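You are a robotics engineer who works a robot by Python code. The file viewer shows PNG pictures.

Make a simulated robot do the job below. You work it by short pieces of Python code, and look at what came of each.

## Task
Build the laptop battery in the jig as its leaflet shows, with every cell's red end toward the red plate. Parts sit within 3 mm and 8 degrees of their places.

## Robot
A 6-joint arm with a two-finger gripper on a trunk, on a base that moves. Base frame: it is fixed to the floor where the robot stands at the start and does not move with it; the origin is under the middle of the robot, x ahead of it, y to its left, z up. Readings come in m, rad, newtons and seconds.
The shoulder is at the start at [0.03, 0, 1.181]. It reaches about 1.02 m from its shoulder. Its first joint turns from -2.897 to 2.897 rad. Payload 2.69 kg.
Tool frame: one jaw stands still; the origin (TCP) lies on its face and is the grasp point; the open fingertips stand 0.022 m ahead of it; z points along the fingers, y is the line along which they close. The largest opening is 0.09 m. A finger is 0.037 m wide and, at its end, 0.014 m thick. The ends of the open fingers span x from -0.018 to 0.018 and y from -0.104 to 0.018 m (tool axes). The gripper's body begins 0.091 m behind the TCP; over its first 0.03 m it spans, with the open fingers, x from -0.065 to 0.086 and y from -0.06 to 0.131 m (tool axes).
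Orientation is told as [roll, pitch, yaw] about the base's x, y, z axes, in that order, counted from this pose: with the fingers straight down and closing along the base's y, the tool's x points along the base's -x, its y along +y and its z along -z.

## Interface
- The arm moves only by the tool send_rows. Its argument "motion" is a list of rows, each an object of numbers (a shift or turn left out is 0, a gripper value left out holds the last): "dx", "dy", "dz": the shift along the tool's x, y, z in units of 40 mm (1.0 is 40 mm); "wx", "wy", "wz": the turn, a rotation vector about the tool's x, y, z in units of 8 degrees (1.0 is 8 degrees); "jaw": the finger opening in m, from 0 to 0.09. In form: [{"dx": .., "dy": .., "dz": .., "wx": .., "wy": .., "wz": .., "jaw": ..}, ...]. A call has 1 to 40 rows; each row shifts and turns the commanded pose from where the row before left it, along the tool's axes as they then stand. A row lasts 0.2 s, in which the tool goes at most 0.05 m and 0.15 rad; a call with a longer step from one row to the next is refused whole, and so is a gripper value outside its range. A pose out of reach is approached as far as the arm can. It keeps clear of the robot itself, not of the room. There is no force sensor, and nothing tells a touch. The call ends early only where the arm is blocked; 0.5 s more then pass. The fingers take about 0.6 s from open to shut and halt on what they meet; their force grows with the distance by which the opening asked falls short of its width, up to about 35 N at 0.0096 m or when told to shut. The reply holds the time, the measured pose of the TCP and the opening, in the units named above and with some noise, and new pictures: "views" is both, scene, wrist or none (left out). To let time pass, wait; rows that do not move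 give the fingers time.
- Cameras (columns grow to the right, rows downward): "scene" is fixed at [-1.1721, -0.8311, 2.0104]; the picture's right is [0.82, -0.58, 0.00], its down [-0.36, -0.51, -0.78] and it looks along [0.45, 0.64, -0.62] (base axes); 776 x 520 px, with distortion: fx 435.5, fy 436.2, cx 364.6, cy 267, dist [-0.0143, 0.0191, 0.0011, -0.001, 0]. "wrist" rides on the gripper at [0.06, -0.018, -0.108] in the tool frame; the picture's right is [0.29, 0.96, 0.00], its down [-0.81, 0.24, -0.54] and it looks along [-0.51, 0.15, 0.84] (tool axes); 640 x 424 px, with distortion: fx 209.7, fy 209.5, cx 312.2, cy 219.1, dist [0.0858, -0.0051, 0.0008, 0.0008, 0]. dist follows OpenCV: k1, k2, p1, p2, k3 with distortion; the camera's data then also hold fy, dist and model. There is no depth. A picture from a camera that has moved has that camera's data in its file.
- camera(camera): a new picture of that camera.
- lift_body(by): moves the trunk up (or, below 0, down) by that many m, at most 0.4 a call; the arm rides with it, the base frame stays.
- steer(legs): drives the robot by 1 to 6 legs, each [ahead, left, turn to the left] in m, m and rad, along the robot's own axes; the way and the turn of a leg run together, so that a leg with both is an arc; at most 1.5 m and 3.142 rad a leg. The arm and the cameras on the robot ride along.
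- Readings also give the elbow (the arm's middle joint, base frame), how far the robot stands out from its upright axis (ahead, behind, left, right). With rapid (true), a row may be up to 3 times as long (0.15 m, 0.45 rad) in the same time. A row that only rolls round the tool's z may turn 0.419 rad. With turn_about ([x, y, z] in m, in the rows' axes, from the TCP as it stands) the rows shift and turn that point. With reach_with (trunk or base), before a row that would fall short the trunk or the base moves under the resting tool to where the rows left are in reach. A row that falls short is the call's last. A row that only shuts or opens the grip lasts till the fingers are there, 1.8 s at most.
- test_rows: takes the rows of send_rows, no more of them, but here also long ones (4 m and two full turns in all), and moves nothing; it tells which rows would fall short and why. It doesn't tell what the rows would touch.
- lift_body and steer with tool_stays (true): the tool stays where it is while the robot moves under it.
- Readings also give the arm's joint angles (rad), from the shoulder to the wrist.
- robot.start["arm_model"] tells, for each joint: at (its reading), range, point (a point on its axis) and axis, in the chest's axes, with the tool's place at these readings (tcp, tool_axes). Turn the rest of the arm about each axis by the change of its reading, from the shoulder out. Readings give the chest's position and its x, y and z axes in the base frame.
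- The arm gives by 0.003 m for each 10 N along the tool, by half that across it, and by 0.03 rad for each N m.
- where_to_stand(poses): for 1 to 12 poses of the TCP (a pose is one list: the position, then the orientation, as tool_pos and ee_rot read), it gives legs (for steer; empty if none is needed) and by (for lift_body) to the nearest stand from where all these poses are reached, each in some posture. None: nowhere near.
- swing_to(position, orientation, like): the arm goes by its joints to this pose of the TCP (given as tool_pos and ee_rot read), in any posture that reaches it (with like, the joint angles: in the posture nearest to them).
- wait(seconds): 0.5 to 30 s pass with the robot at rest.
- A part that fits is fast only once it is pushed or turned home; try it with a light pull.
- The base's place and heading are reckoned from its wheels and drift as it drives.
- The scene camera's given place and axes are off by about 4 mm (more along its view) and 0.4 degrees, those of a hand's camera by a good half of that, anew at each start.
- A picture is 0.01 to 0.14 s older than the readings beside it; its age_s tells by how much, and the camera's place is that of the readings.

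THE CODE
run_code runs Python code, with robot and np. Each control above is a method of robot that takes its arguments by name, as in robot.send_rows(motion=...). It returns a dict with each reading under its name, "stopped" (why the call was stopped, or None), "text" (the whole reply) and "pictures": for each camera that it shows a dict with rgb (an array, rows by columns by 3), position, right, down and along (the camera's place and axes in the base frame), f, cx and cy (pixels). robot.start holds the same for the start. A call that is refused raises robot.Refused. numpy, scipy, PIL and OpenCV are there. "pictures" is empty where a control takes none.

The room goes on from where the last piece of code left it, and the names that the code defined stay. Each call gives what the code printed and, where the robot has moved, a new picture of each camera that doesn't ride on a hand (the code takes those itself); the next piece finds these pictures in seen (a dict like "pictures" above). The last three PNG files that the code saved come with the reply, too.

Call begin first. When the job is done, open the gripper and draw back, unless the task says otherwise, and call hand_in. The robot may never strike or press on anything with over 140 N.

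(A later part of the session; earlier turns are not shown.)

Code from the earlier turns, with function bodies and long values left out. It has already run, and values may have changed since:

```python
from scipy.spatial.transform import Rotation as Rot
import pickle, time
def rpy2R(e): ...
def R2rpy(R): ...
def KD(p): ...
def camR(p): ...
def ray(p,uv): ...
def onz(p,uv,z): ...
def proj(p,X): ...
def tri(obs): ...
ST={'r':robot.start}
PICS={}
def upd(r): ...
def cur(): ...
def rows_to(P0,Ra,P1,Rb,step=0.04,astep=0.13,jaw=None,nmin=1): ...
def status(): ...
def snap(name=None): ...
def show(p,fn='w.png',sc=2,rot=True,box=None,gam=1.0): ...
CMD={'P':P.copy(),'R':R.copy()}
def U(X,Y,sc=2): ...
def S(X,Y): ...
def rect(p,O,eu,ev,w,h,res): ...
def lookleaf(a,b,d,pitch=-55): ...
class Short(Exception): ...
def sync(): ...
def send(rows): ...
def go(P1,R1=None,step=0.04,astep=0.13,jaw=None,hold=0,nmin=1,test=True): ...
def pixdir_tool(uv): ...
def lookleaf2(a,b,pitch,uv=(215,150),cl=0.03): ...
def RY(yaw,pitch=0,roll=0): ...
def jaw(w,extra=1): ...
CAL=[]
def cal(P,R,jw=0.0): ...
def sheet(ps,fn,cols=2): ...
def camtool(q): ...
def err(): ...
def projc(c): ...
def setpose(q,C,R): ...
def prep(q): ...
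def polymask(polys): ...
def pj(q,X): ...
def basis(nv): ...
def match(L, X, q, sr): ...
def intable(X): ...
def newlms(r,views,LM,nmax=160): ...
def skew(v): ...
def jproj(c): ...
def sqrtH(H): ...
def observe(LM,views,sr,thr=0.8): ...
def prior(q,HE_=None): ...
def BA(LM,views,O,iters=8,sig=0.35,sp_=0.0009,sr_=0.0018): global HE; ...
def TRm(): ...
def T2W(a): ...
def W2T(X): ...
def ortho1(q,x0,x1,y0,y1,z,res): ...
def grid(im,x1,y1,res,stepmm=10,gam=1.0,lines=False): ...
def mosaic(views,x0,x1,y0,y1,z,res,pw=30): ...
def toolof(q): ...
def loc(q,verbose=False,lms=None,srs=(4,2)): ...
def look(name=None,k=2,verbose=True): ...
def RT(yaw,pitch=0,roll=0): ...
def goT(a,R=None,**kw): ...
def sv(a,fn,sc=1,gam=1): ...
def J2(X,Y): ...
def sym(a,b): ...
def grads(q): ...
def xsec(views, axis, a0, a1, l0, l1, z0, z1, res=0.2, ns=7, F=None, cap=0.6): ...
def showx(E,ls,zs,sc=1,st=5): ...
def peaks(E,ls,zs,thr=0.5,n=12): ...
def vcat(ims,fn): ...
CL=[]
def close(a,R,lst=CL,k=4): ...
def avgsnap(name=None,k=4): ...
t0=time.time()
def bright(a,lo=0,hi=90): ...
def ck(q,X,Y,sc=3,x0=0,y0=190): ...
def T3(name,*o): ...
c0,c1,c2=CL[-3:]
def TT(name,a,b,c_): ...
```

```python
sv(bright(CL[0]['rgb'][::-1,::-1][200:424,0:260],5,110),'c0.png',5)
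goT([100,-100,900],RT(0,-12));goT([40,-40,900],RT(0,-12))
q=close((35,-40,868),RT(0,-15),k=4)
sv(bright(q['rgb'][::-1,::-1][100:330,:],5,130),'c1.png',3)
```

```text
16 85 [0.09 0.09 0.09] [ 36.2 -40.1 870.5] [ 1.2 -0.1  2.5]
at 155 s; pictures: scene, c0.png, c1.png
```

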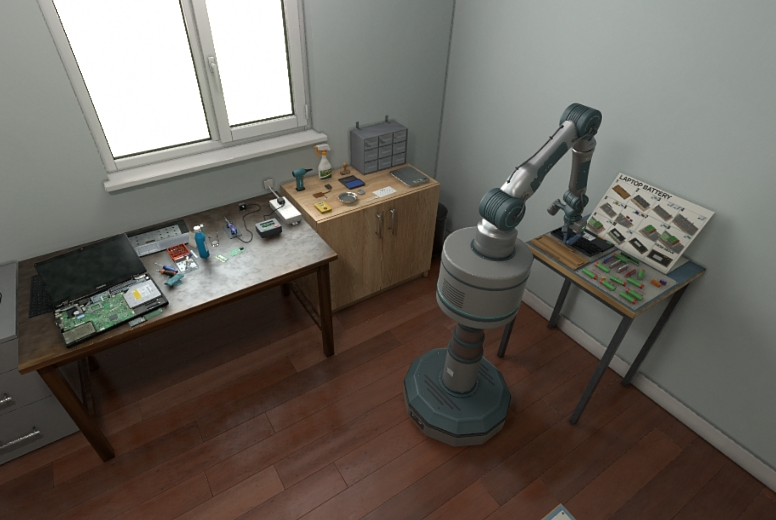

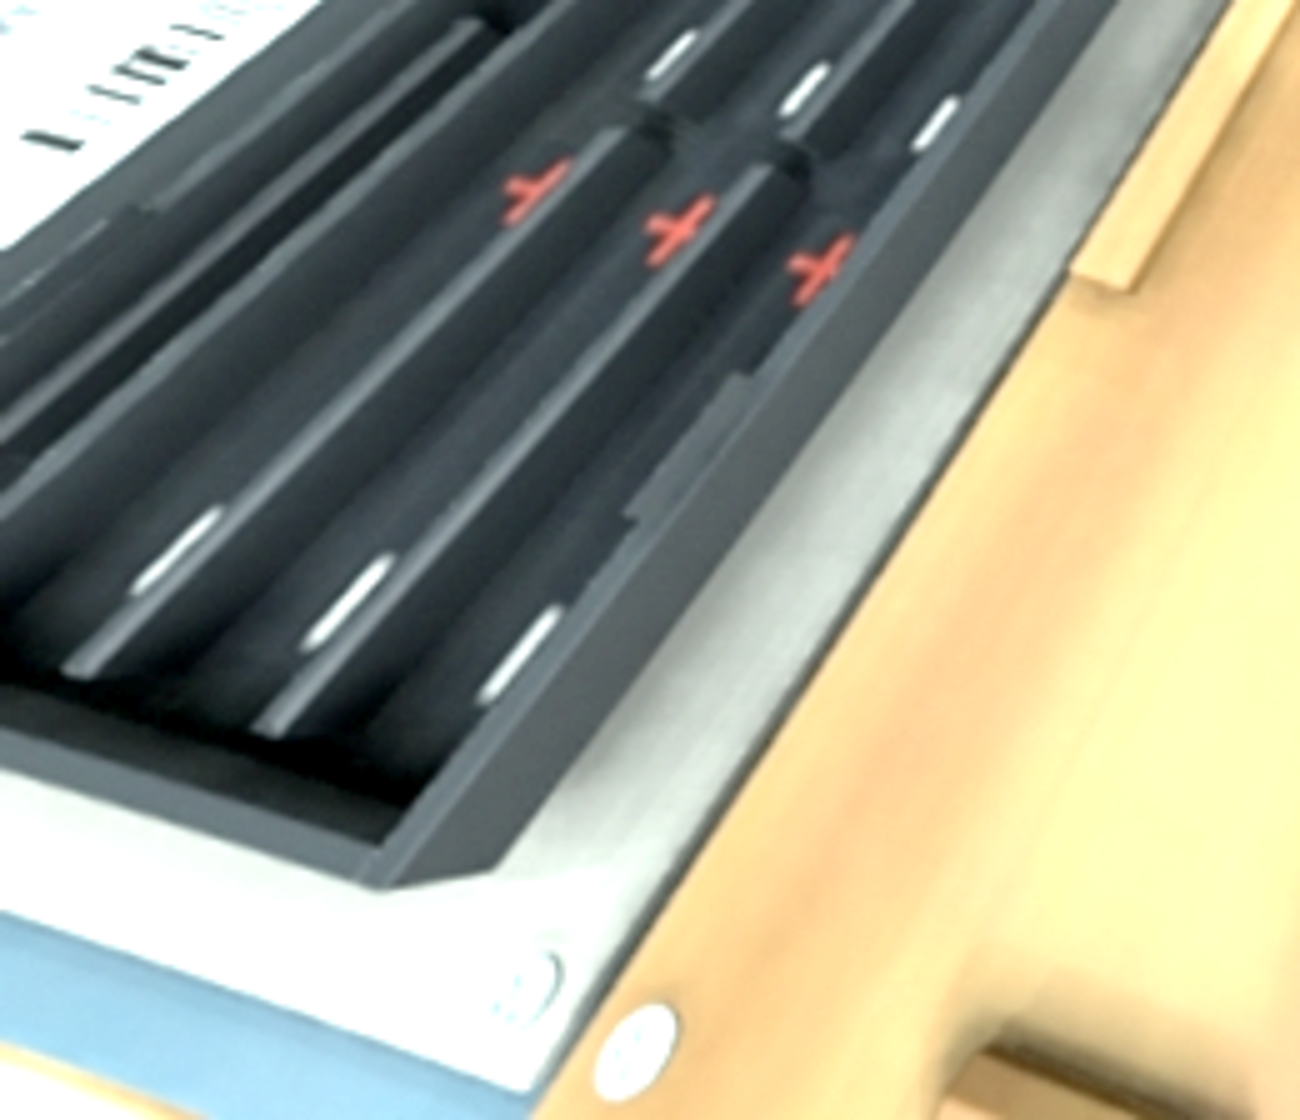

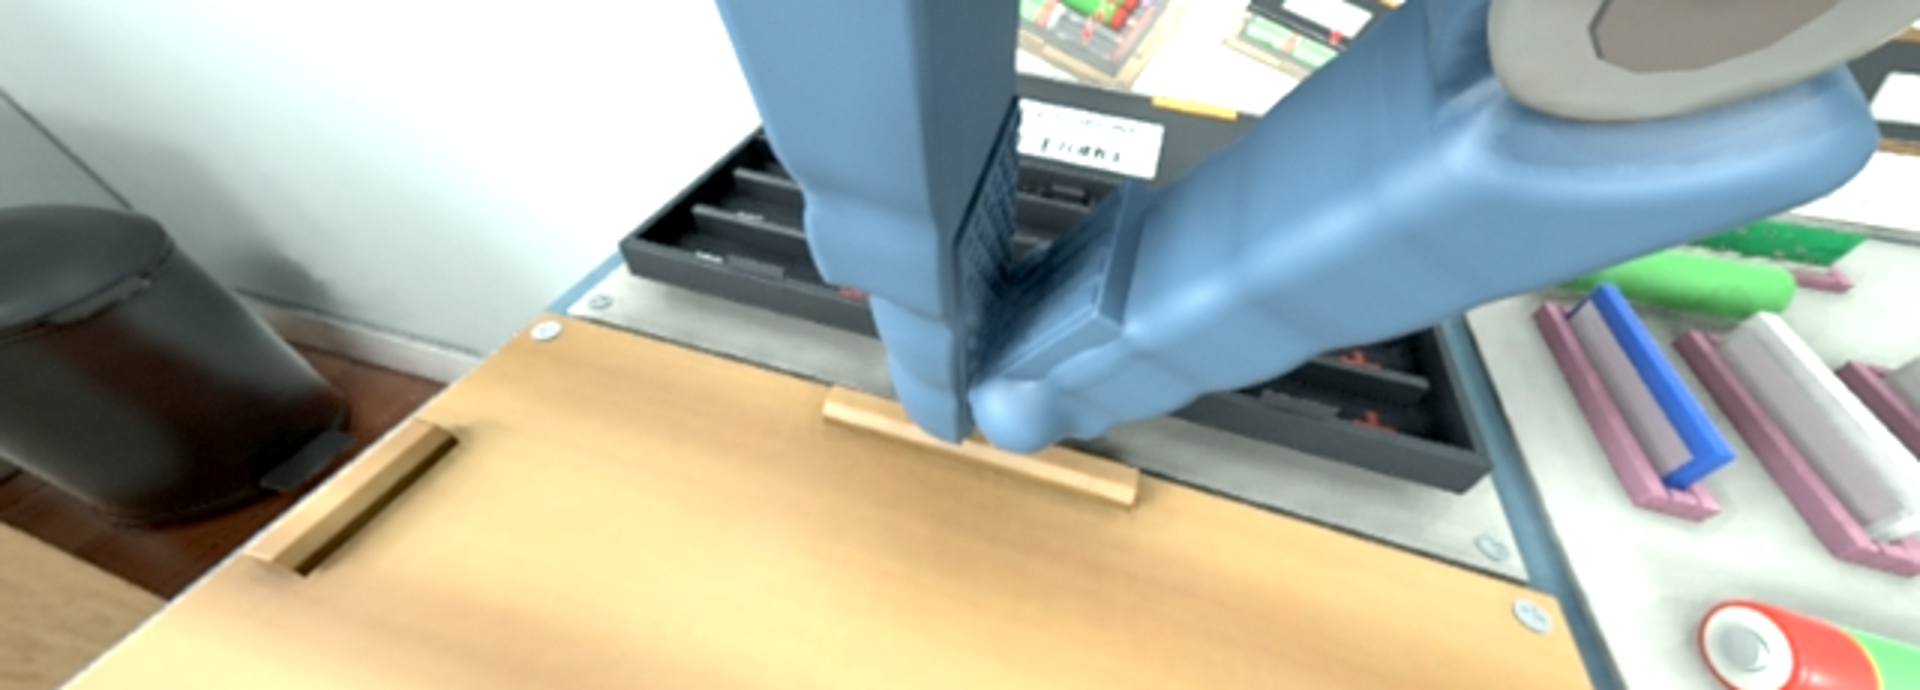

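```python
a=lambda X,Y: ck(CL[0],X,Y,5,0,200);b=lambda X,Y: ck(CL[16],X,Y,3,0,100)
T3('NL top',a(378,888),b(620,243));T3('NL bot',a(497,868),b(634,276));T3('lip L',a(622,515),b(727,257));T3('lip R',a(732,375),b(784,268))
for nm,o,z in [('NR top',b(1490,468),.845),('NR bot',b(1458,492),.832),('lip2L',b(1262,393),.848),('lip2R',b(1340,410),.848)]: print(nm,W2T(onz(o[0],o[1],z)[0]))
goT([35,-40,890],RT(0,-15))
n1=len(CL)
for a_ in [(0,50,875),(-20,-30,875),(0,-110,875)]: close(a_,RT(0,0),k=3)
for k,q in enumerate(CL[-3:]): sv(q['rgb'][::-1,::-1][190:,:],f'c{k}.png',3)
```

```text
NL top [ 60.3  70.6 843.9] 0.7
NL bot [ 60.2  70.5 831.9] 0.4
lip L [ 61.8  38.8 847.6] 1.0
lip R [ 62.9  23.2 847.1] 0.1
NR top [  58.4339 -147.9733  845.    ]
NR bot [  60.7534 -149.3256  832.    ]
lip2L [  60.511 -100.961  848.   ]
lip2R [  61.3799 -117.745   848.    ]
17 93 [0.1  0.06 0.09] [  2.6  49.8 878.3] [ 2.6 -0.2  3.3]
18 85 [0.1  0.08 0.09] [-17.3 -30.9 877.8] [ 2.7 -0.9  2.8]
19 55 [0.1  0.13 0.09] [  -0.5 -107.8  877. ] [-0.5  2.2  2. ]
at 160 s; pictures: scene, c0.png, c1.png, c2.png
```

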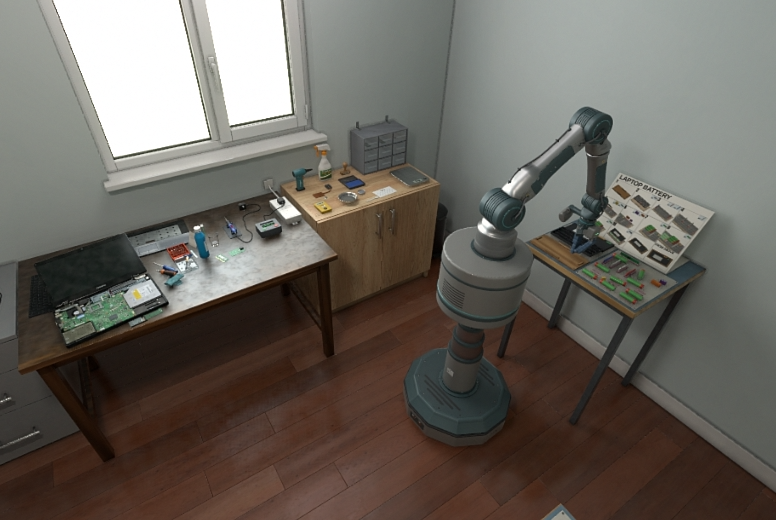

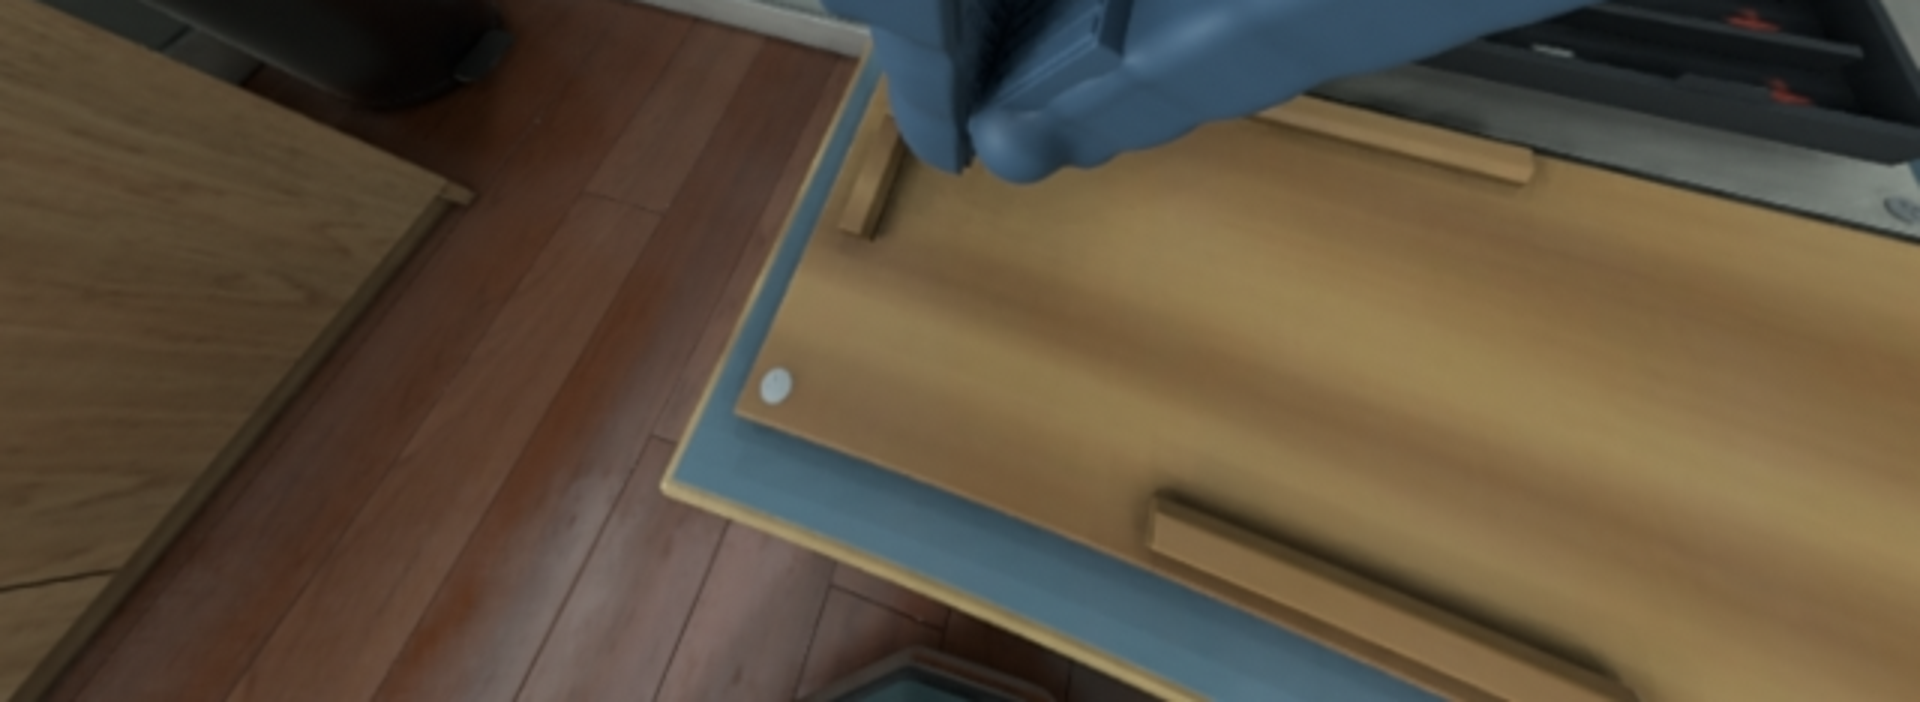

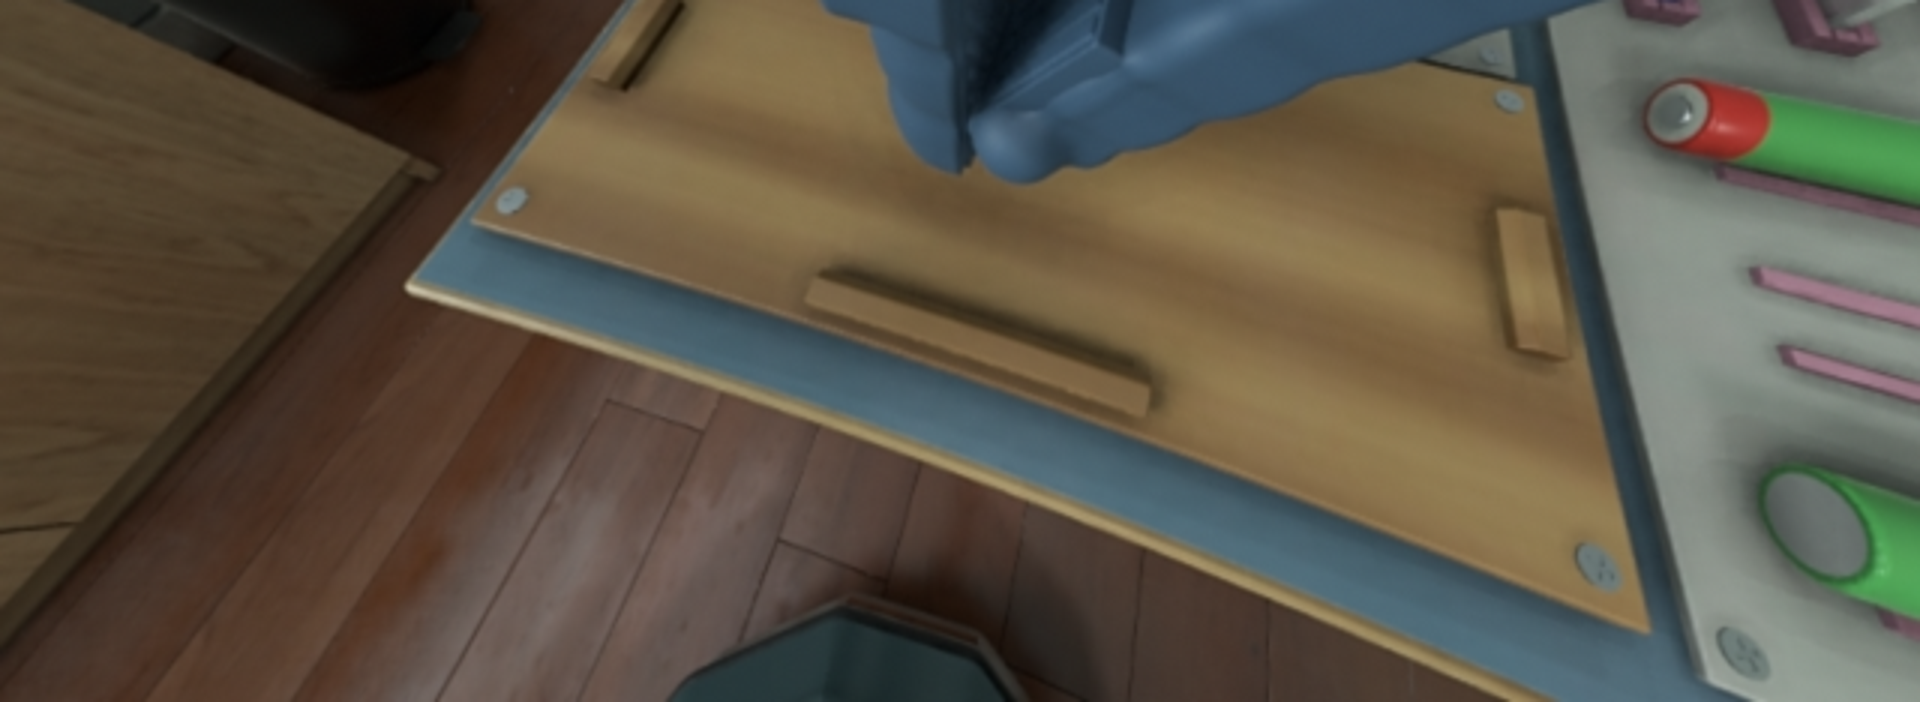

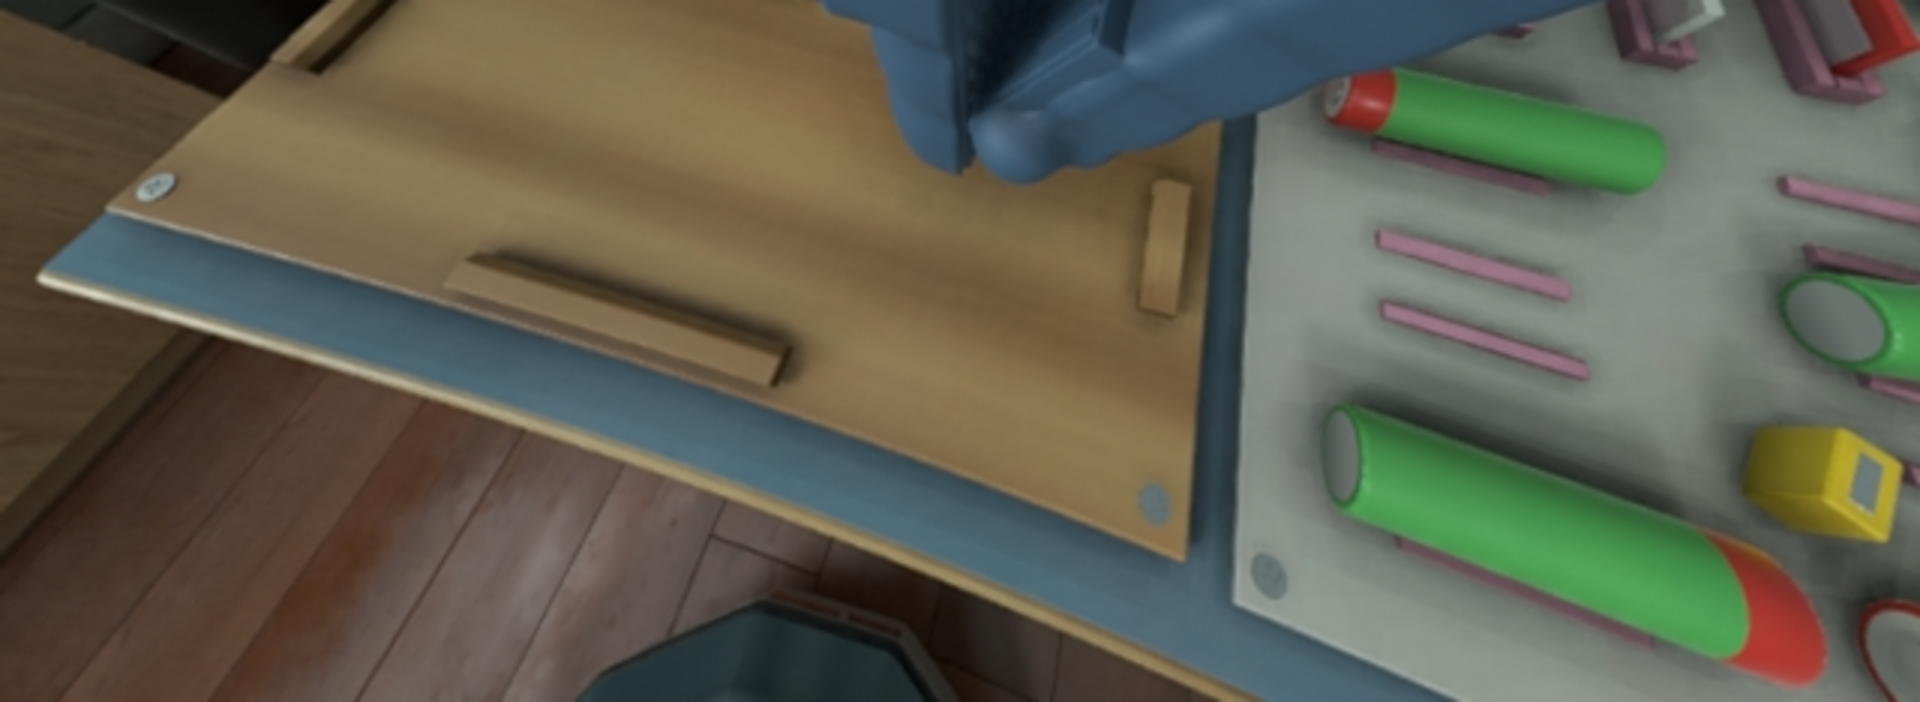

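```python
c0,c1,c2=CL[-3:]
TT('screw NL',(776,385),(511,200),(155,186));TT('screw NR',None,(1597,566),(1154,503))
TT('corner NL',(735,410),(472,220),(107,208));TT('corner NR',None,(1650,632),(1186,561))
TT('fence N topL in',(1155,509),(820,279),(466,261));TT('fence N topR in',None,(1150,385),(780,353));TT('fence N topR out',None,(1146,417),(771,386))
TT('fence N L in bot',(1160,494),(830,270),(484,254))
TT('fence R near in',None,(1518,349),(1146,311));TT('fence R near out',None,(1566,357),(1174,316));TT('fence R far in',None,(1498,208),(1156,180))
TT('fence L near bot',(872,238),(625,90),(318,73))
TT('mat screw',None,(1743,652),(1269,575));TT('mat corner',None,(1703,680),(1234,604))
V=CAL+CL
def crop(views,cx,cy,z,h=8,res=0.1,pw=10): return mosaic(views,cx-h,cx+h,cy-h,cy+h,z,res,pw)
ims=[grid(mosaic(V,-75,50,-175,95,827.5,0.15,20),50,95,0.15,10)]
ims[0].save('m.png')
```

```text
screw NL [-60.8  79.9 828.3] 0.1
screw NR [ -60.6 -158.6  828. ] 0.3
corner NL [-67.2  86.6 826.7] 0.2
corner NR [ -67.3 -165.6  826.5] 0.4
fence N topL in [-58.6  -1.2 831.8] 0.7
fence N topR in [-58.3 -77.5 833.6] 0.3
fence N topR out [-64.1 -77.9 831.6] 0.0
fence N L in bot [-56.1  -2.2 830. ] 0.7
fence R near in [ -26.4 -152.8  827. ] 0.6
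fence R near out [ -26.7 -157.8  832.3] 0.6
fence R far in [   3.4 -150.1  831.8] 0.3
fence L near bot [-26.5  71.9 827.9] 0.3
mat screw [ -64.5 -181.6  823.1] 0.3
mat corner [ -70.7 -176.2  820.7] 0.5
at 160 s; pictures: m.png
```

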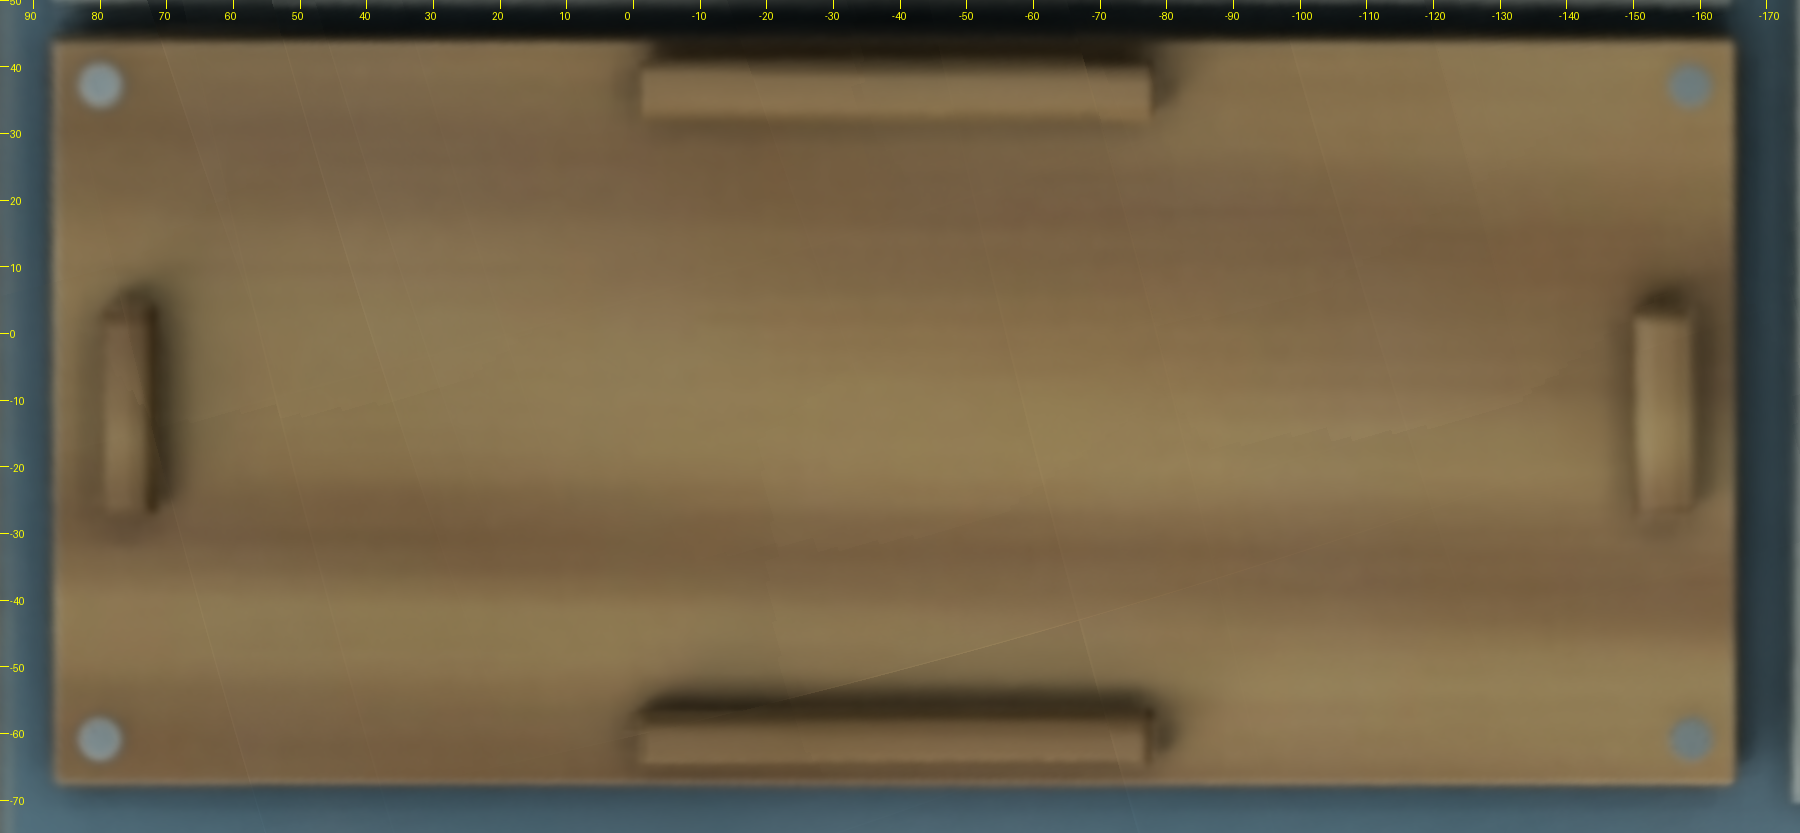

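```python
goT([-10,-40,880],RT(0));goT([-10,-40,880],RT(-90));
def eT(q): return (W2T(q['P'])-W2T(CMD['P'])).round(2),np.degrees(Rot.from_matrix(TRm().T@q['R']@CMD['R'].T@TRm()).as_rotvec()).round(2),(W2T(q['tp'])-W2T(q['P'])).round(1)
t0=time.time()
q=look(None,1,False);print('start',*eT(q))
upd(robot.wait(seconds=1.5));q=look(None,1,False);print('wait',*eT(q))
for d in [[0,0,0],[0,0,0],[1,0,0],[1,0,0],[1,0,0],[-1,0,0],[-1,0,0],[-1,0,0],[0,1,0],[0,1,0],[0,-1,0],[0,-1,0],[0,0,-1],[0,0,-1],[0,0,-1],[0,0,1],[0,0,1],[0,0,1],[0,0,-10],[0,0,10],[0,0,-10],[0,0,10]]:
    goT(W2T(CMD['P'])+d,test=False);q=look(None,1,False);print(d,*eT(q),ST['r']['time'],ST['r']['chest position'])
print(time.time()-t0)
```

```text
WARN off by [0.0019 0.0012 0.0062]
start [2.57 0.67 2.91] [ 0.13  0.58 -0.39] [-0.2 -0.1  0.3]
wait [2.64 0.6  2.77] [ 0.11  0.57 -0.14] [-0.3 -0.1  0.4]
[0, 0, 0] [2.65 0.59 2.8 ] [ 0.11  0.57 -0.13] [-0.3 -0.   0.4] 165.3 [0.0037, -0.0006, 1.1842]
[0, 0, 0] [2.64 0.6  2.78] [ 0.11  0.58 -0.14] [-0.3 -0.1  0.4] 165.6 [0.0037, -0.0006, 1.1842]
[1, 0, 0] [2.48 0.54 2.77] [ 0.11  0.58 -0.13] [0.  0.5 0. ] 166.2 [0.0037, -0.0006, 1.1842]
[1, 0, 0] [2.4  0.36 2.48] [ 0.1   0.57 -0.14] [-1.3 -1.3  0. ] 166.8 [0.0037, -0.0006, 1.1842]
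[1, 0, 0] [ 1.75 -0.87  3.38] [ 0.13  0.59 -0.12] [-0.5 -0.5  0.6] 167.3 [0.0037, -0.0006, 1.1842]
[-1, 0, 0] [2.07 0.05 4.19] [ 0.11  0.58 -0.13] [-0.7  0.5  0. ] 167.8 [0.0036, -0.0005, 1.1842]
[-1, 0, 0] [1.78 0.09 3.9 ] [ 0.13  0.58 -0.12] [-1.  -1.8  0.6] 168.2 [0.0037, -0.0006, 1.1842]
[-1, 0, 0] [2.77 0.1  4.  ] [ 0.13  0.58 -0.12] [-1.  -1.8  0.5] 168.5 [0.0037, -0.0006, 1.1842]
[0, 1, 0] [2.48 1.   3.22] [ 0.08  0.59 -0.12] [-0.1 -0.4  1.8] 169.2 [0.0038, -0.0006, 1.1842]
[0, 1, 0] [ 2.31 -0.11  3.27] [ 0.1   0.59 -0.13] [-0.  -0.3  1.7] 169.5 [0.0037, -0.0006, 1.1842]
[0, -1, 0] [2.   0.84 2.89] [ 0.1   0.58 -0.13] [-0.  -0.4  1.7] 170.1 [0.0037, -0.0006, 1.1842]
[0, -1, 0] [2.49 0.66 2.59] [ 0.12  0.58 -0.13] [-0.4 -0.5  0.9] 170.5 [0.0037, -0.0006, 1.1842]
[0, 0, -1] [ 2.04 -0.14  2.33] [ 0.11  0.58 -0.13] [-1.5 -0.7 -0.1] 171.0 [0.0037, -0.0006, 1.1841]
[0, 0, -1] [ 1.84 -0.61  3.24] [ 0.12  0.57 -0.12] [-1.5 -0.7 -0.1] 171.4 [0.0037, -0.0006, 1.1842]
[0, 0, -1] [ 1.83 -0.38  2.94] [ 0.12  0.58 -0.14] [-1.3 -0.5 -0. ] 171.8 [0.0037, -0.0006, 1.1841]
[0, 0, 1] [2.05 0.12 2.84] [ 0.11  0.58 -0.12] [-0.1 -1.   0.6] 172.3 [0.0037, -0.0006, 1.1842]
[0, 0, 1] [ 2.4  -0.78  4.06] [ 0.11  0.58 -0.13] [-1.2 -0.2  0.7] 172.8 [0.0036, -0.0006, 1.1842]
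[0, 0, 1] [ 2.59 -0.82  2.97] [ 0.11  0.59 -0.13] [-1.2 -0.2  0.7] 173.1 [0.0037, -0.0006, 1.1842]
[0, 0, -10] [1.94 0.51 2.28] [ 0.1   0.63 -0.14] [-1.5 -0.1  1.5] 173.8 [0.0038, -0.0006, 1.1842]
[0, 0, 10] [ 1.07 -0.87  2.28] [ 0.12  0.56 -0.14] [-0.8 -0.6  0.3] 174.5 [0.0037, -0.0006, 1.1842]
[0, 0, -10] [ 1.28 -0.33  3.32] [ 0.11  0.62 -0.13] [-1.3  0.4  1.1] 175.2 [0.0038, -0.0006, 1.1842]
[0, 0, 10] [ 0.95 -0.56  4.31] [ 0.1   0.58 -0.14] [-1.3  0.   1.3] 175.9 [0.0037, -0.0006, 1.1842]
50.88796424865723
at 176 s; pictures: scene
```

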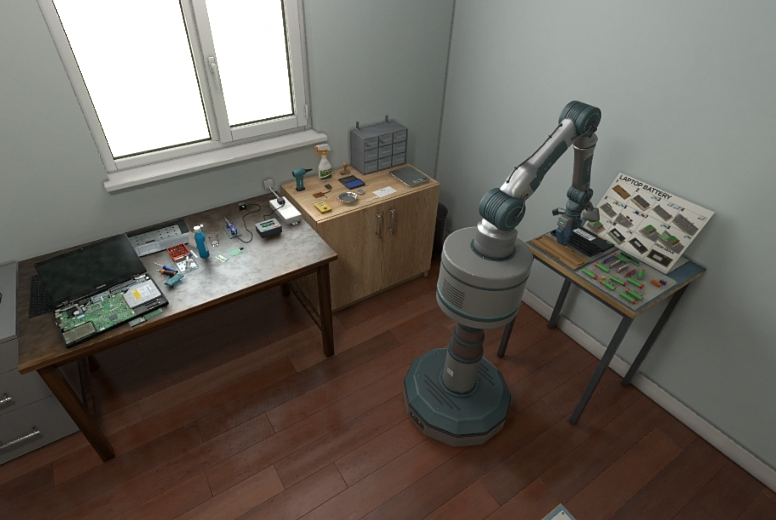

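```python
for d in [[.1,0,0],[.1,0,0],[.1,0,0],[.3,0,0],[.3,0,0],[.3,0,0],[0,.3,0],[0,.3,0],[0,0,-.3],[0,0,-.3],[0,0,-.5],[0,0,-.5],[0,0,-1],[0,0,-1],[0,0,-1],[0,1,0],[0,-1,0],[0,0,3],[0,0,-3],[0,0,3]]:
    goT(W2T(CMD['P'])+d,test=False,hold=3);q=look(None,1,False);print(d,*eT(q),ST['r']['time'])
```

```text
[0.1, 0, 0] [ 1.2  -0.08  3.02] [ 0.11  0.58 -0.13] [-0.5  0.   0.4] 176.8
[0.1, 0, 0] [ 2.07 -0.27  3.85] [ 0.11  0.57 -0.13] [-0.5 -0.2 -0.8] 177.7
[0.1, 0, 0] [ 1.93 -0.25  3.83] [ 0.11  0.57 -0.13] [-0.4 -0.2 -0.7] 178.6
[0.3, 0, 0] [ 1.62 -0.26  3.85] [ 0.11  0.57 -0.12] [-0.4 -0.2 -0.8] 179.5
[0.3, 0, 0] [ 2.22 -0.41  3.8 ] [ 0.13  0.6  -0.12] [-1.4 -0.1  1.8] 180.4
[0.3, 0, 0] [2.05 0.06 2.56] [ 0.11  0.59 -0.13] [-1.1  0.9 -0.3] 181.3
[0, 0.3, 0] [2.13 0.11 3.37] [ 0.11  0.59 -0.13] [-0.8 -0.4  0.5] 182.2
[0, 0.3, 0] [ 2.14 -0.22  3.36] [ 0.11  0.58 -0.13] [-0.8 -0.4  0.5] 183.1
[0, 0, -0.3] [ 2.13 -0.21  3.68] [ 0.11  0.59 -0.13] [-0.8 -0.4  0.5] 184.0
[0, 0, -0.3] [2.32 0.18 2.62] [ 0.12  0.55 -0.13] [-1.4 -0.4  0.1] 184.9
[0, 0, -0.5] [ 1.89 -0.32  2.95] [ 0.11  0.56 -0.13] [-1.4 -0.5  0.1] 185.8
[0, 0, -0.5] [1.99 0.1  2.34] [ 0.11  0.56 -0.13] [-1.5 -0.4  0.5] 186.7
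[0, 0, -1] [0.69 0.2  3.29] [ 0.11  0.59 -0.13] [-0.4  0.   1.3] 187.6
[0, 0, -1] [1.83 0.47 3.94] [ 0.13  0.57 -0.12] [-1.2 -1.4  1.1] 188.5
[0, 0, -1] [1.65 0.32 3.5 ] [ 0.11  0.56 -0.14] [-0.8  1.1  0.2] 189.4
[0, 1, 0] [ 1.76 -0.22  3.38] [ 0.11  0.58 -0.13] [-0.8  1.2  0.1] 190.3
[0, -1, 0] [ 2.19 -0.24  3.22] [ 0.11  0.59 -0.13] [-1.1 -0.4  0.3] 191.2
[0, 0, 3] [2.28 0.21 2.92] [ 0.1   0.59 -0.14] [-0.9  0.2  0.3] 192.1
[0, 0, -3] [2.02 0.12 3.24] [ 0.11  0.58 -0.13] [-0.8 -0.5  1. ] 193.0
[0, 0, 3] [ 1.55 -0.35  3.02] [ 0.11  0.6  -0.13] [-0.3 -0.2  1.5] 193.9
at 194 s; pictures: scene
```

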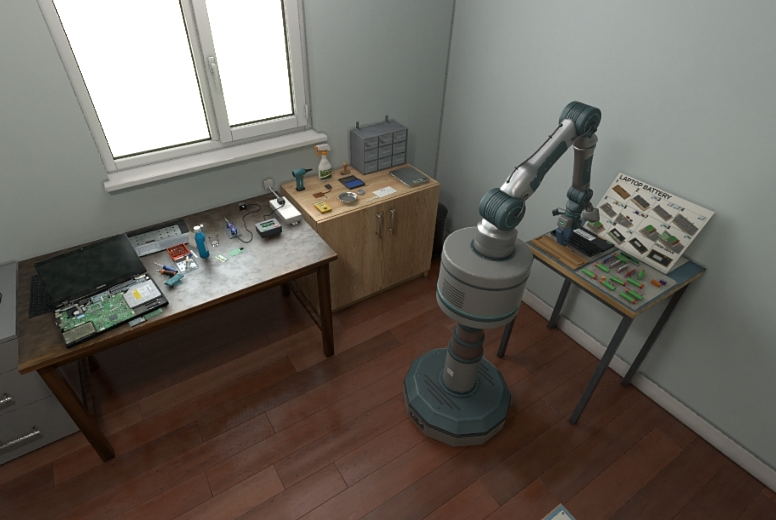

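```python
OFF={'p':np.zeros(3),'R':np.eye(3)};TGT={}
def mv(a,R=None,hold=2,**kw):
    R=TGT['R'] if R is None else R
    a=np.array(a,float)
    r=go(T2W(a)+OFF['p'],OFF['R']@R,hold=hold,**kw);TGT['a'],TGT['R']=a,R;return r
def errs(q): return W2T(q['P'])-TGT['a'],np.degrees(Rot.from_matrix(TRm().T@q['R']@TGT['R'].T@TRm()).as_rotvec())
def servo(a=None,R=None,tol=0.4,rtol=0.25,n=5,wz=0.7,verbose=True,**kw):
    if a is not None: mv(a,R,**kw)
    for i in range(n):
        q=look(None,1,False);e,er=errs(q)
        if (np.abs(e*[1,1,wz]).max()<tol and np.abs(er).max()<rtol) or i==n-1: break
        g=1 if i==0 else 0.7
        OFF['p']=OFF['p']-g*TRm()@e*1e-3
        OFF['R']=Rot.from_rotvec(-g*TRm()@np.radians(er)).as_matrix()@OFF['R']
        mv(TGT['a'],test=False)
    if verbose: print('servo',i,'at',W2T(q['P']).round(2),'err',e.round(2),er.round(2),'inl',q['nin'],'sd',q['sd'].round(2),'w',q['jaw'])
    return q
_go=go
def go(P1,R1=None,step=0.04,astep=0.13,jaw=None,hold=0,nmin=1,test=True):
    P1=np.array(P1,float)
    if R1 is None: R1=CMD['R']
    rows=rows_to(CMD['P'],CMD['R'],P1,R1,step,astep,jaw,nmin)+[{'dx':0.0}]*hold
    if test and len(rows)<=40 and (np.linalg.norm(P1-CMD['P'])>0.03 or np.abs(R1-CMD['R']).max()>0.1):
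        t=robot.test_rows(motion=rows)['text']
        if 'every row is in reach' not in t: print(t);raise Short()
    for i in range(0,len(rows),40): r=send(rows[i:i+40])
    CMD['P'],CMD['R']=P1.copy(),R1.copy()
    Pm,Rm=cur()
    if np.linalg.norm(Pm-P1)>0.009: print('WARN off by',Pm-P1)
    return r
def touch(z0,zmin,st=0.8,lim=1.8):
    a=TGT['a'].copy();out=[]
    for z in np.arange(z0,zmin,-st):
        mv([a[0],a[1],z],step=0.005);q=look(None,1,False);e,er=errs(q);out.append(q)
        print('  z cmd %.1f act %.2f'%(z,W2T(q['P'])[2]),e.round(2),er.round(2))
        if e[2]>lim: break
    return out
servo([-12,-40,856],RT(-90))
o=touch(852,835);sv(o[-1]['rgb'][::-1,::-1][120:330,200:480],'c0.png',4)
mv([-12,-40,860])
```

```text
servo 3 at [-11.79 -40.1  855.66] err [ 0.21 -0.1  -0.34] [-0.04  0.07  0.09] inl 81 sd [0.12 0.11 0.18] w 0.0
  z cmd 852.0 act 851.62 [ 0.88  0.56 -0.38] [-0.04  0.06  0.05]
  z cmd 851.2 act 851.51 [0.93 1.01 0.31] [-0.04  0.06  0.08]
  z cmd 850.4 act 850.28 [ 1.42  0.43 -0.12] [-0.02  0.06  0.08]
  z cmd 849.6 act 849.94 [ 0.99 -0.11  0.34] [-0.02  0.06  0.07]
  z cmd 848.8 act 849.33 [0.96 0.05 0.53] [-0.03  0.05  0.07]
  z cmd 848.0 act 849.32 [0.97 0.06 1.32] [-0.03  0.03  0.07]
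  z cmd 847.2 act 849.31 [0.93 0.07 2.11] [-0.02 -0.07  0.06]
at 203 s; pictures: scene, c0.png
```

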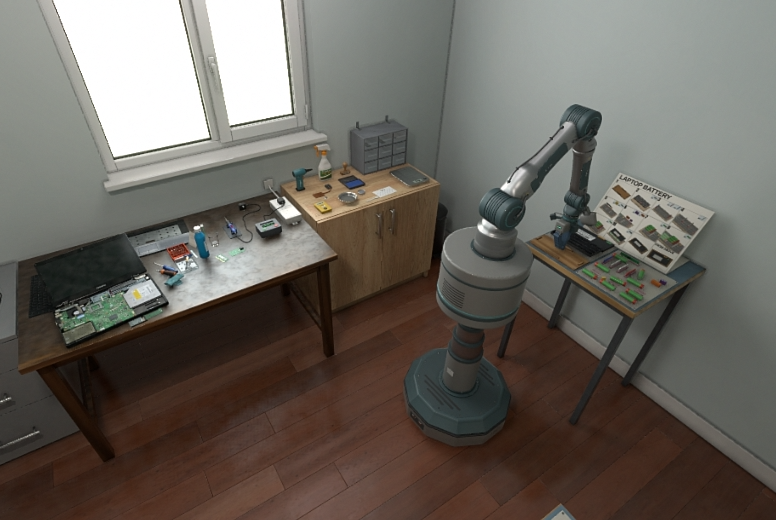

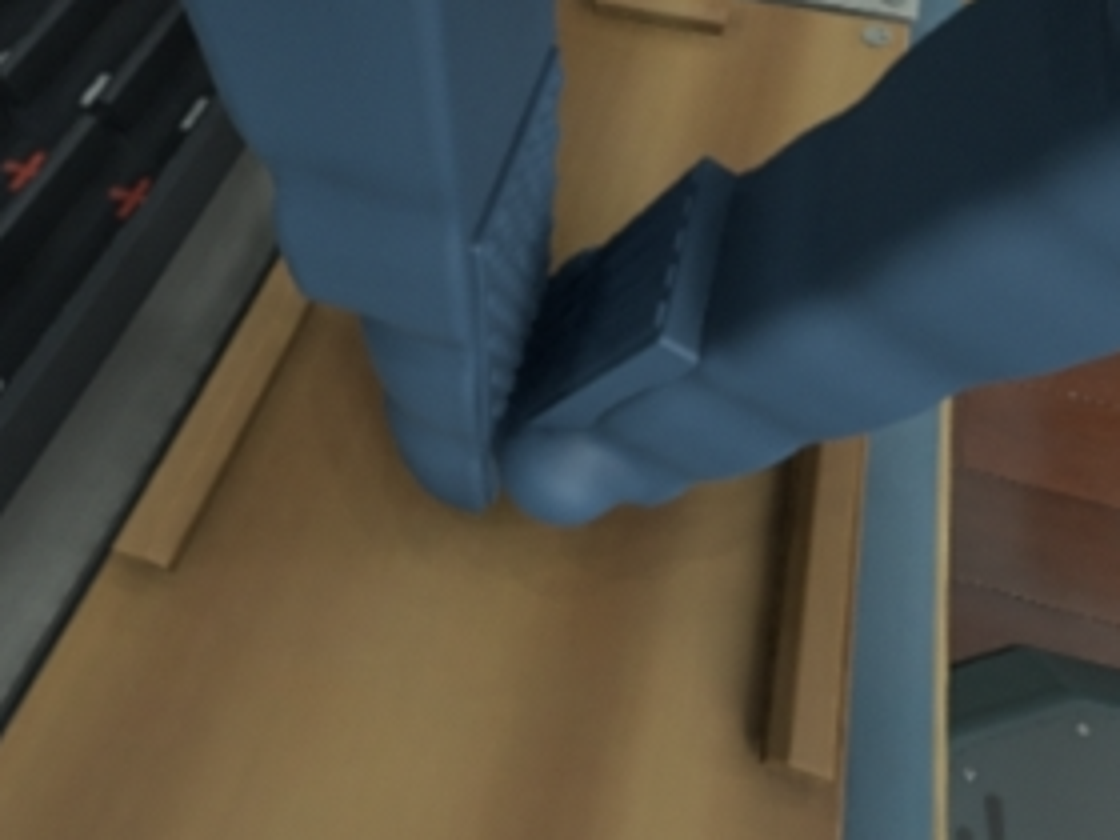

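```python
def RG(yaw,th=0,ph=0):  # th: moving finger goes down; ph: turn about the closing line
    return RT(yaw)@Rot.from_euler('x',-np.radians(th)).as_matrix()@Rot.from_euler('y',np.radians(ph)).as_matrix()
def tipc(w,r=7,Rr=93):
    y=-(w+r);return y,-82.5+np.sqrt(Rr**2-(y+48.6)**2)
TD=[]
def touch2(yaw,th,ph,w,X=-12,Y=10):
    R=RG(yaw,th,ph);y,z=tipc(w)
    dn=-R[2]
    dm=z*dn[2]+y*dn[1]+7+abs(dn[0])*18;df=22*dn[2]+max(0,14*dn[1])+abs(dn[0])*18
    d=max(dm,df)
    mv([X,Y,827.3+d+25],R);jaw(w*1e-3)
    servo([X,Y,827.3+d+8],tol=0.8,rtol=0.5,verbose=False)
    for zc in np.arange(827.3+d+5,827.3+d-14,-1.2):
        mv([X,Y,zc],step=0.005,hold=1);q=look(None,1,False);e,er=errs(q)
        if e[2]>1.9: break
    dep=W2T(q['P'])[2]-827.3;TD.append((-q['R'][2],q['jaw'],dep,q))
    print((yaw,th,ph,w),'depth %.2f'%dep,'pred moving %.1f fixed %.1f'%(dm,df),'e',e.round(1),er.round(2),'w',q['jaw'],'inl',q['nin'],q['sd'].round(2))
    mv([X,Y,827.3+d+25])
mv([-12,10,880],RT(0))
touch2(0,20,0,60);touch2(0,35,0,60);touch2(0,15,0,90);touch2(0,30,0,20);touch2(0,30,0,0)
```

```text
(0, 20, 0, 60) depth 38.17 pred moving 38.1 fixed 20.7 e [0.  1.2 2.3] [-0.59  0.19 -0.07] w 0.0592 inl 71 [0.15 0.09 0.1 ]
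(0, 35, 0, 60) depth 52.57 pred moving 52.5 fixed 18.0 e [-0.4 -1.5  2.2] [-0.45  0.18  0.09] w 0.0583 inl 33 [0.18 0.17 0.14]
(0, 15, 0, 90) depth 30.06 pred moving 29.1 fixed 21.3 e [ 0.5 -0.8  1.9] [-0.13 -0.15  0.4 ] w 0.0893 inl 76 [0.11 0.09 0.09]
(0, 30, 0, 20) depth 29.83 pred moving 27.4 fixed 19.1 e [ 1.3 -0.4  2.2] [-0.08 -0.06  0.11] w 0.0195 inl 16 [0.15 0.22 0.18]
WARN off by [ 0.0008 -0.0007  0.009 ]
(0, 30, 0, 0) depth 19.44 pred moving 11.1 fixed 19.1 e [-1.   0.4  2.6] [ 0.42 -0.03  0.1 ] w 0.0 inl 13 [0.26 0.25 0.19]
at 245 s; pictures: scene
```

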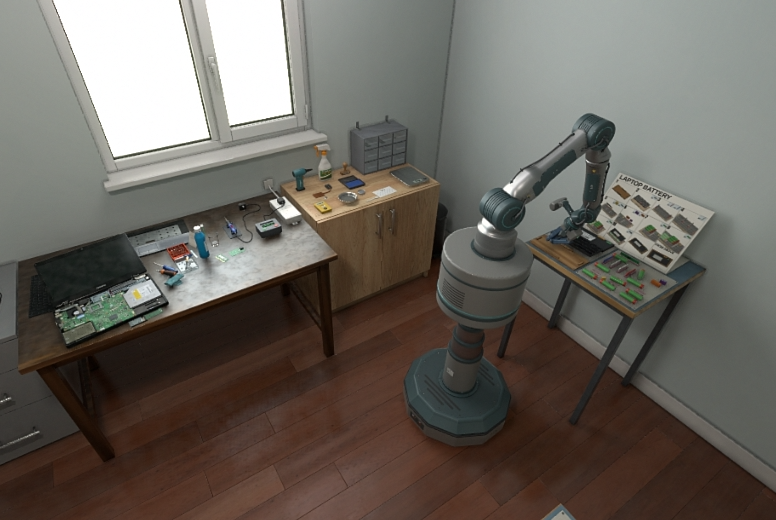

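```python
mv([-12,10,885],RT(0))
touch2(0,11,0,90);touch2(0,10,0,60);touch2(0,12,0,40);touch2(0,25,0,40);touch2(0,20,0,20)
mv([-12,-40,885],RT(0));jaw(0)
touch2(0,-15,0,0,Y=-60);touch2(0,-30,0,0,Y=-60)
mv([-12,-40,885],RT(0));mv([-12,-40,885],RT(-90))
touch2(-90,0,20,0,Y=-40)
mv([-12,-40,885],RT(-90))
```

```text
(0, 11, 0, 90) depth 22.00 pred moving 22.5 fixed 21.6 e [-0.8  1.1  2.9] [-0.51 -0.09  0.03] w 0.0898 inl 74 [0.11 0.08 0.09]
(0, 10, 0, 60) depth 27.51 pred moving 27.2 fixed 21.7 e [0.6 0.1 2.5] [-0.34 -0.13 -0.07] w 0.0594 inl 90 [0.12 0.08 0.08]
(0, 12, 0, 40) depth 27.42 pred moving 27.0 fixed 21.5 e [0.9 0.2 2.6] [-0.58 -0.15 -0.11] w 0.0396 inl 80 [0.12 0.08 0.09]
(0, 25, 0, 40) depth 36.50 pred moving 36.4 fixed 19.9 e [-0.1 -0.3  2.3] [-0.62 -0.12 -0.07] w 0.0388 inl 56 [0.16 0.11 0.12]
(0, 20, 0, 20) depth 24.26 pred moving 23.7 fixed 20.7 e [ 0.3 -0.6  2.7] [-0.27 -0.02 -0.03] w 0.0188 inl 47 [0.15 0.11 0.11]
(0, -15, 0, 0) depth 24.22 pred moving 5.8 fixed 24.9 e [-0.5  0.9  2.7] [ 0.17 -0.39  0.13] w 0.0001 inl 49 [0.11 0.11 0.11]
(0, -30, 0, 0) depth 30.78 pred moving 4.1 fixed 26.1 e [-0.5 -0.7  2.1] [-0.02  0.12  0.09] w 0.0001 inl 35 [0.16 0.19 0.17]
(-90, 0, 20, 0) depth 26.19 pred moving 13.8 fixed 26.8 e [-0.9  1.3  2.8] [ 0.11 -0.18  0.25] w 0.0001 inl 125 [0.07 0.09 0.11]
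at 321 s; pictures: scene
```

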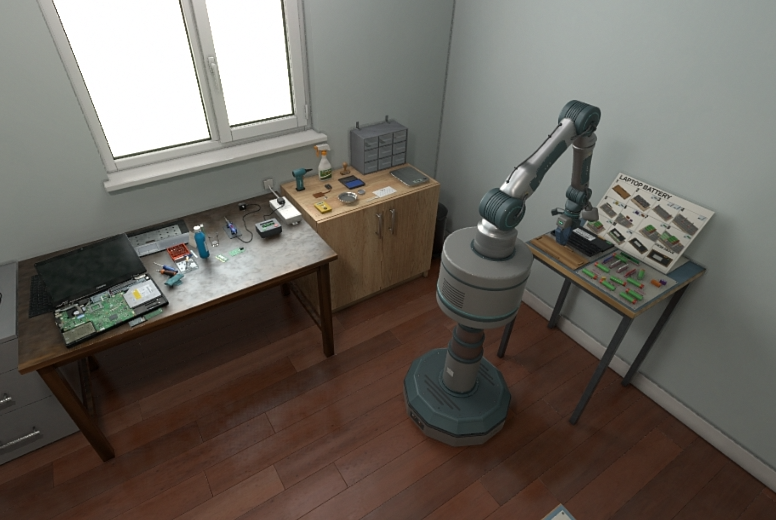

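```python
mv([-12,-60,885],RT(0));mv([-12,-60,875],RG(0,-30))
servo([-12,-60,863],tol=0.6,rtol=0.5)
o=touch(861,849,1.0,2.2)
sc=robot.camera(camera='scene')['pictures']['scene'];sv(sc['rgb'][160:300,500:660],'s.png',7)
mv([-12,-60,875]);mv([-12,-60,885],RT(0))
```

```text
servo 4 at [-11.44 -59.99 862.92] err [ 0.56  0.01 -0.08] [-0.11 -0.05 -0.03] inl 35 sd [0.15 0.19 0.18] w 0.0001
  z cmd 861.0 act 860.45 [ 0.38 -0.8  -0.55] [-0.11  0.01 -0.05]
  z cmd 860.0 act 859.14 [-0.36  0.57 -0.86] [-0.13 -0.03  0.  ]
  z cmd 859.0 act 859.09 [-1.3  -0.3   0.09] [-0.13 -0.02 -0.04]
  z cmd 858.0 act 857.95 [-1.91 -0.39 -0.05] [-0.11 -0.06  0.01]
  z cmd 857.0 act 856.81 [-1.29 -0.82 -0.19] [-0.15 -0.05 -0.04]
  z cmd 856.0 act 856.82 [-1.28 -0.73  0.82] [-0.15 -0.05 -0.05]
  z cmd 855.0 act 854.66 [-0.44 -0.59 -0.34] [-0.1  -0.05 -0.01]
  z cmd 854.0 act 853.40 [-0.07 -1.29 -0.6 ] [-0.09 -0.07  0.02]
  z cmd 853.0 act 852.48 [-0.03 -0.25 -0.52] [-0.16 -0.03  0.01]
  z cmd 852.0 act 852.18 [ 0.25 -0.44  0.18] [-0.2  -0.08 -0.01]
  z cmd 851.0 act 852.27 [ 0.35 -0.45  1.27] [0.09 0.12 0.01]
  z cmd 850.0 act 852.09 [ 0.34 -0.47  2.09] [ 0.14  0.15 -0.  ]
at 341 s; pictures: scene, s.png
```

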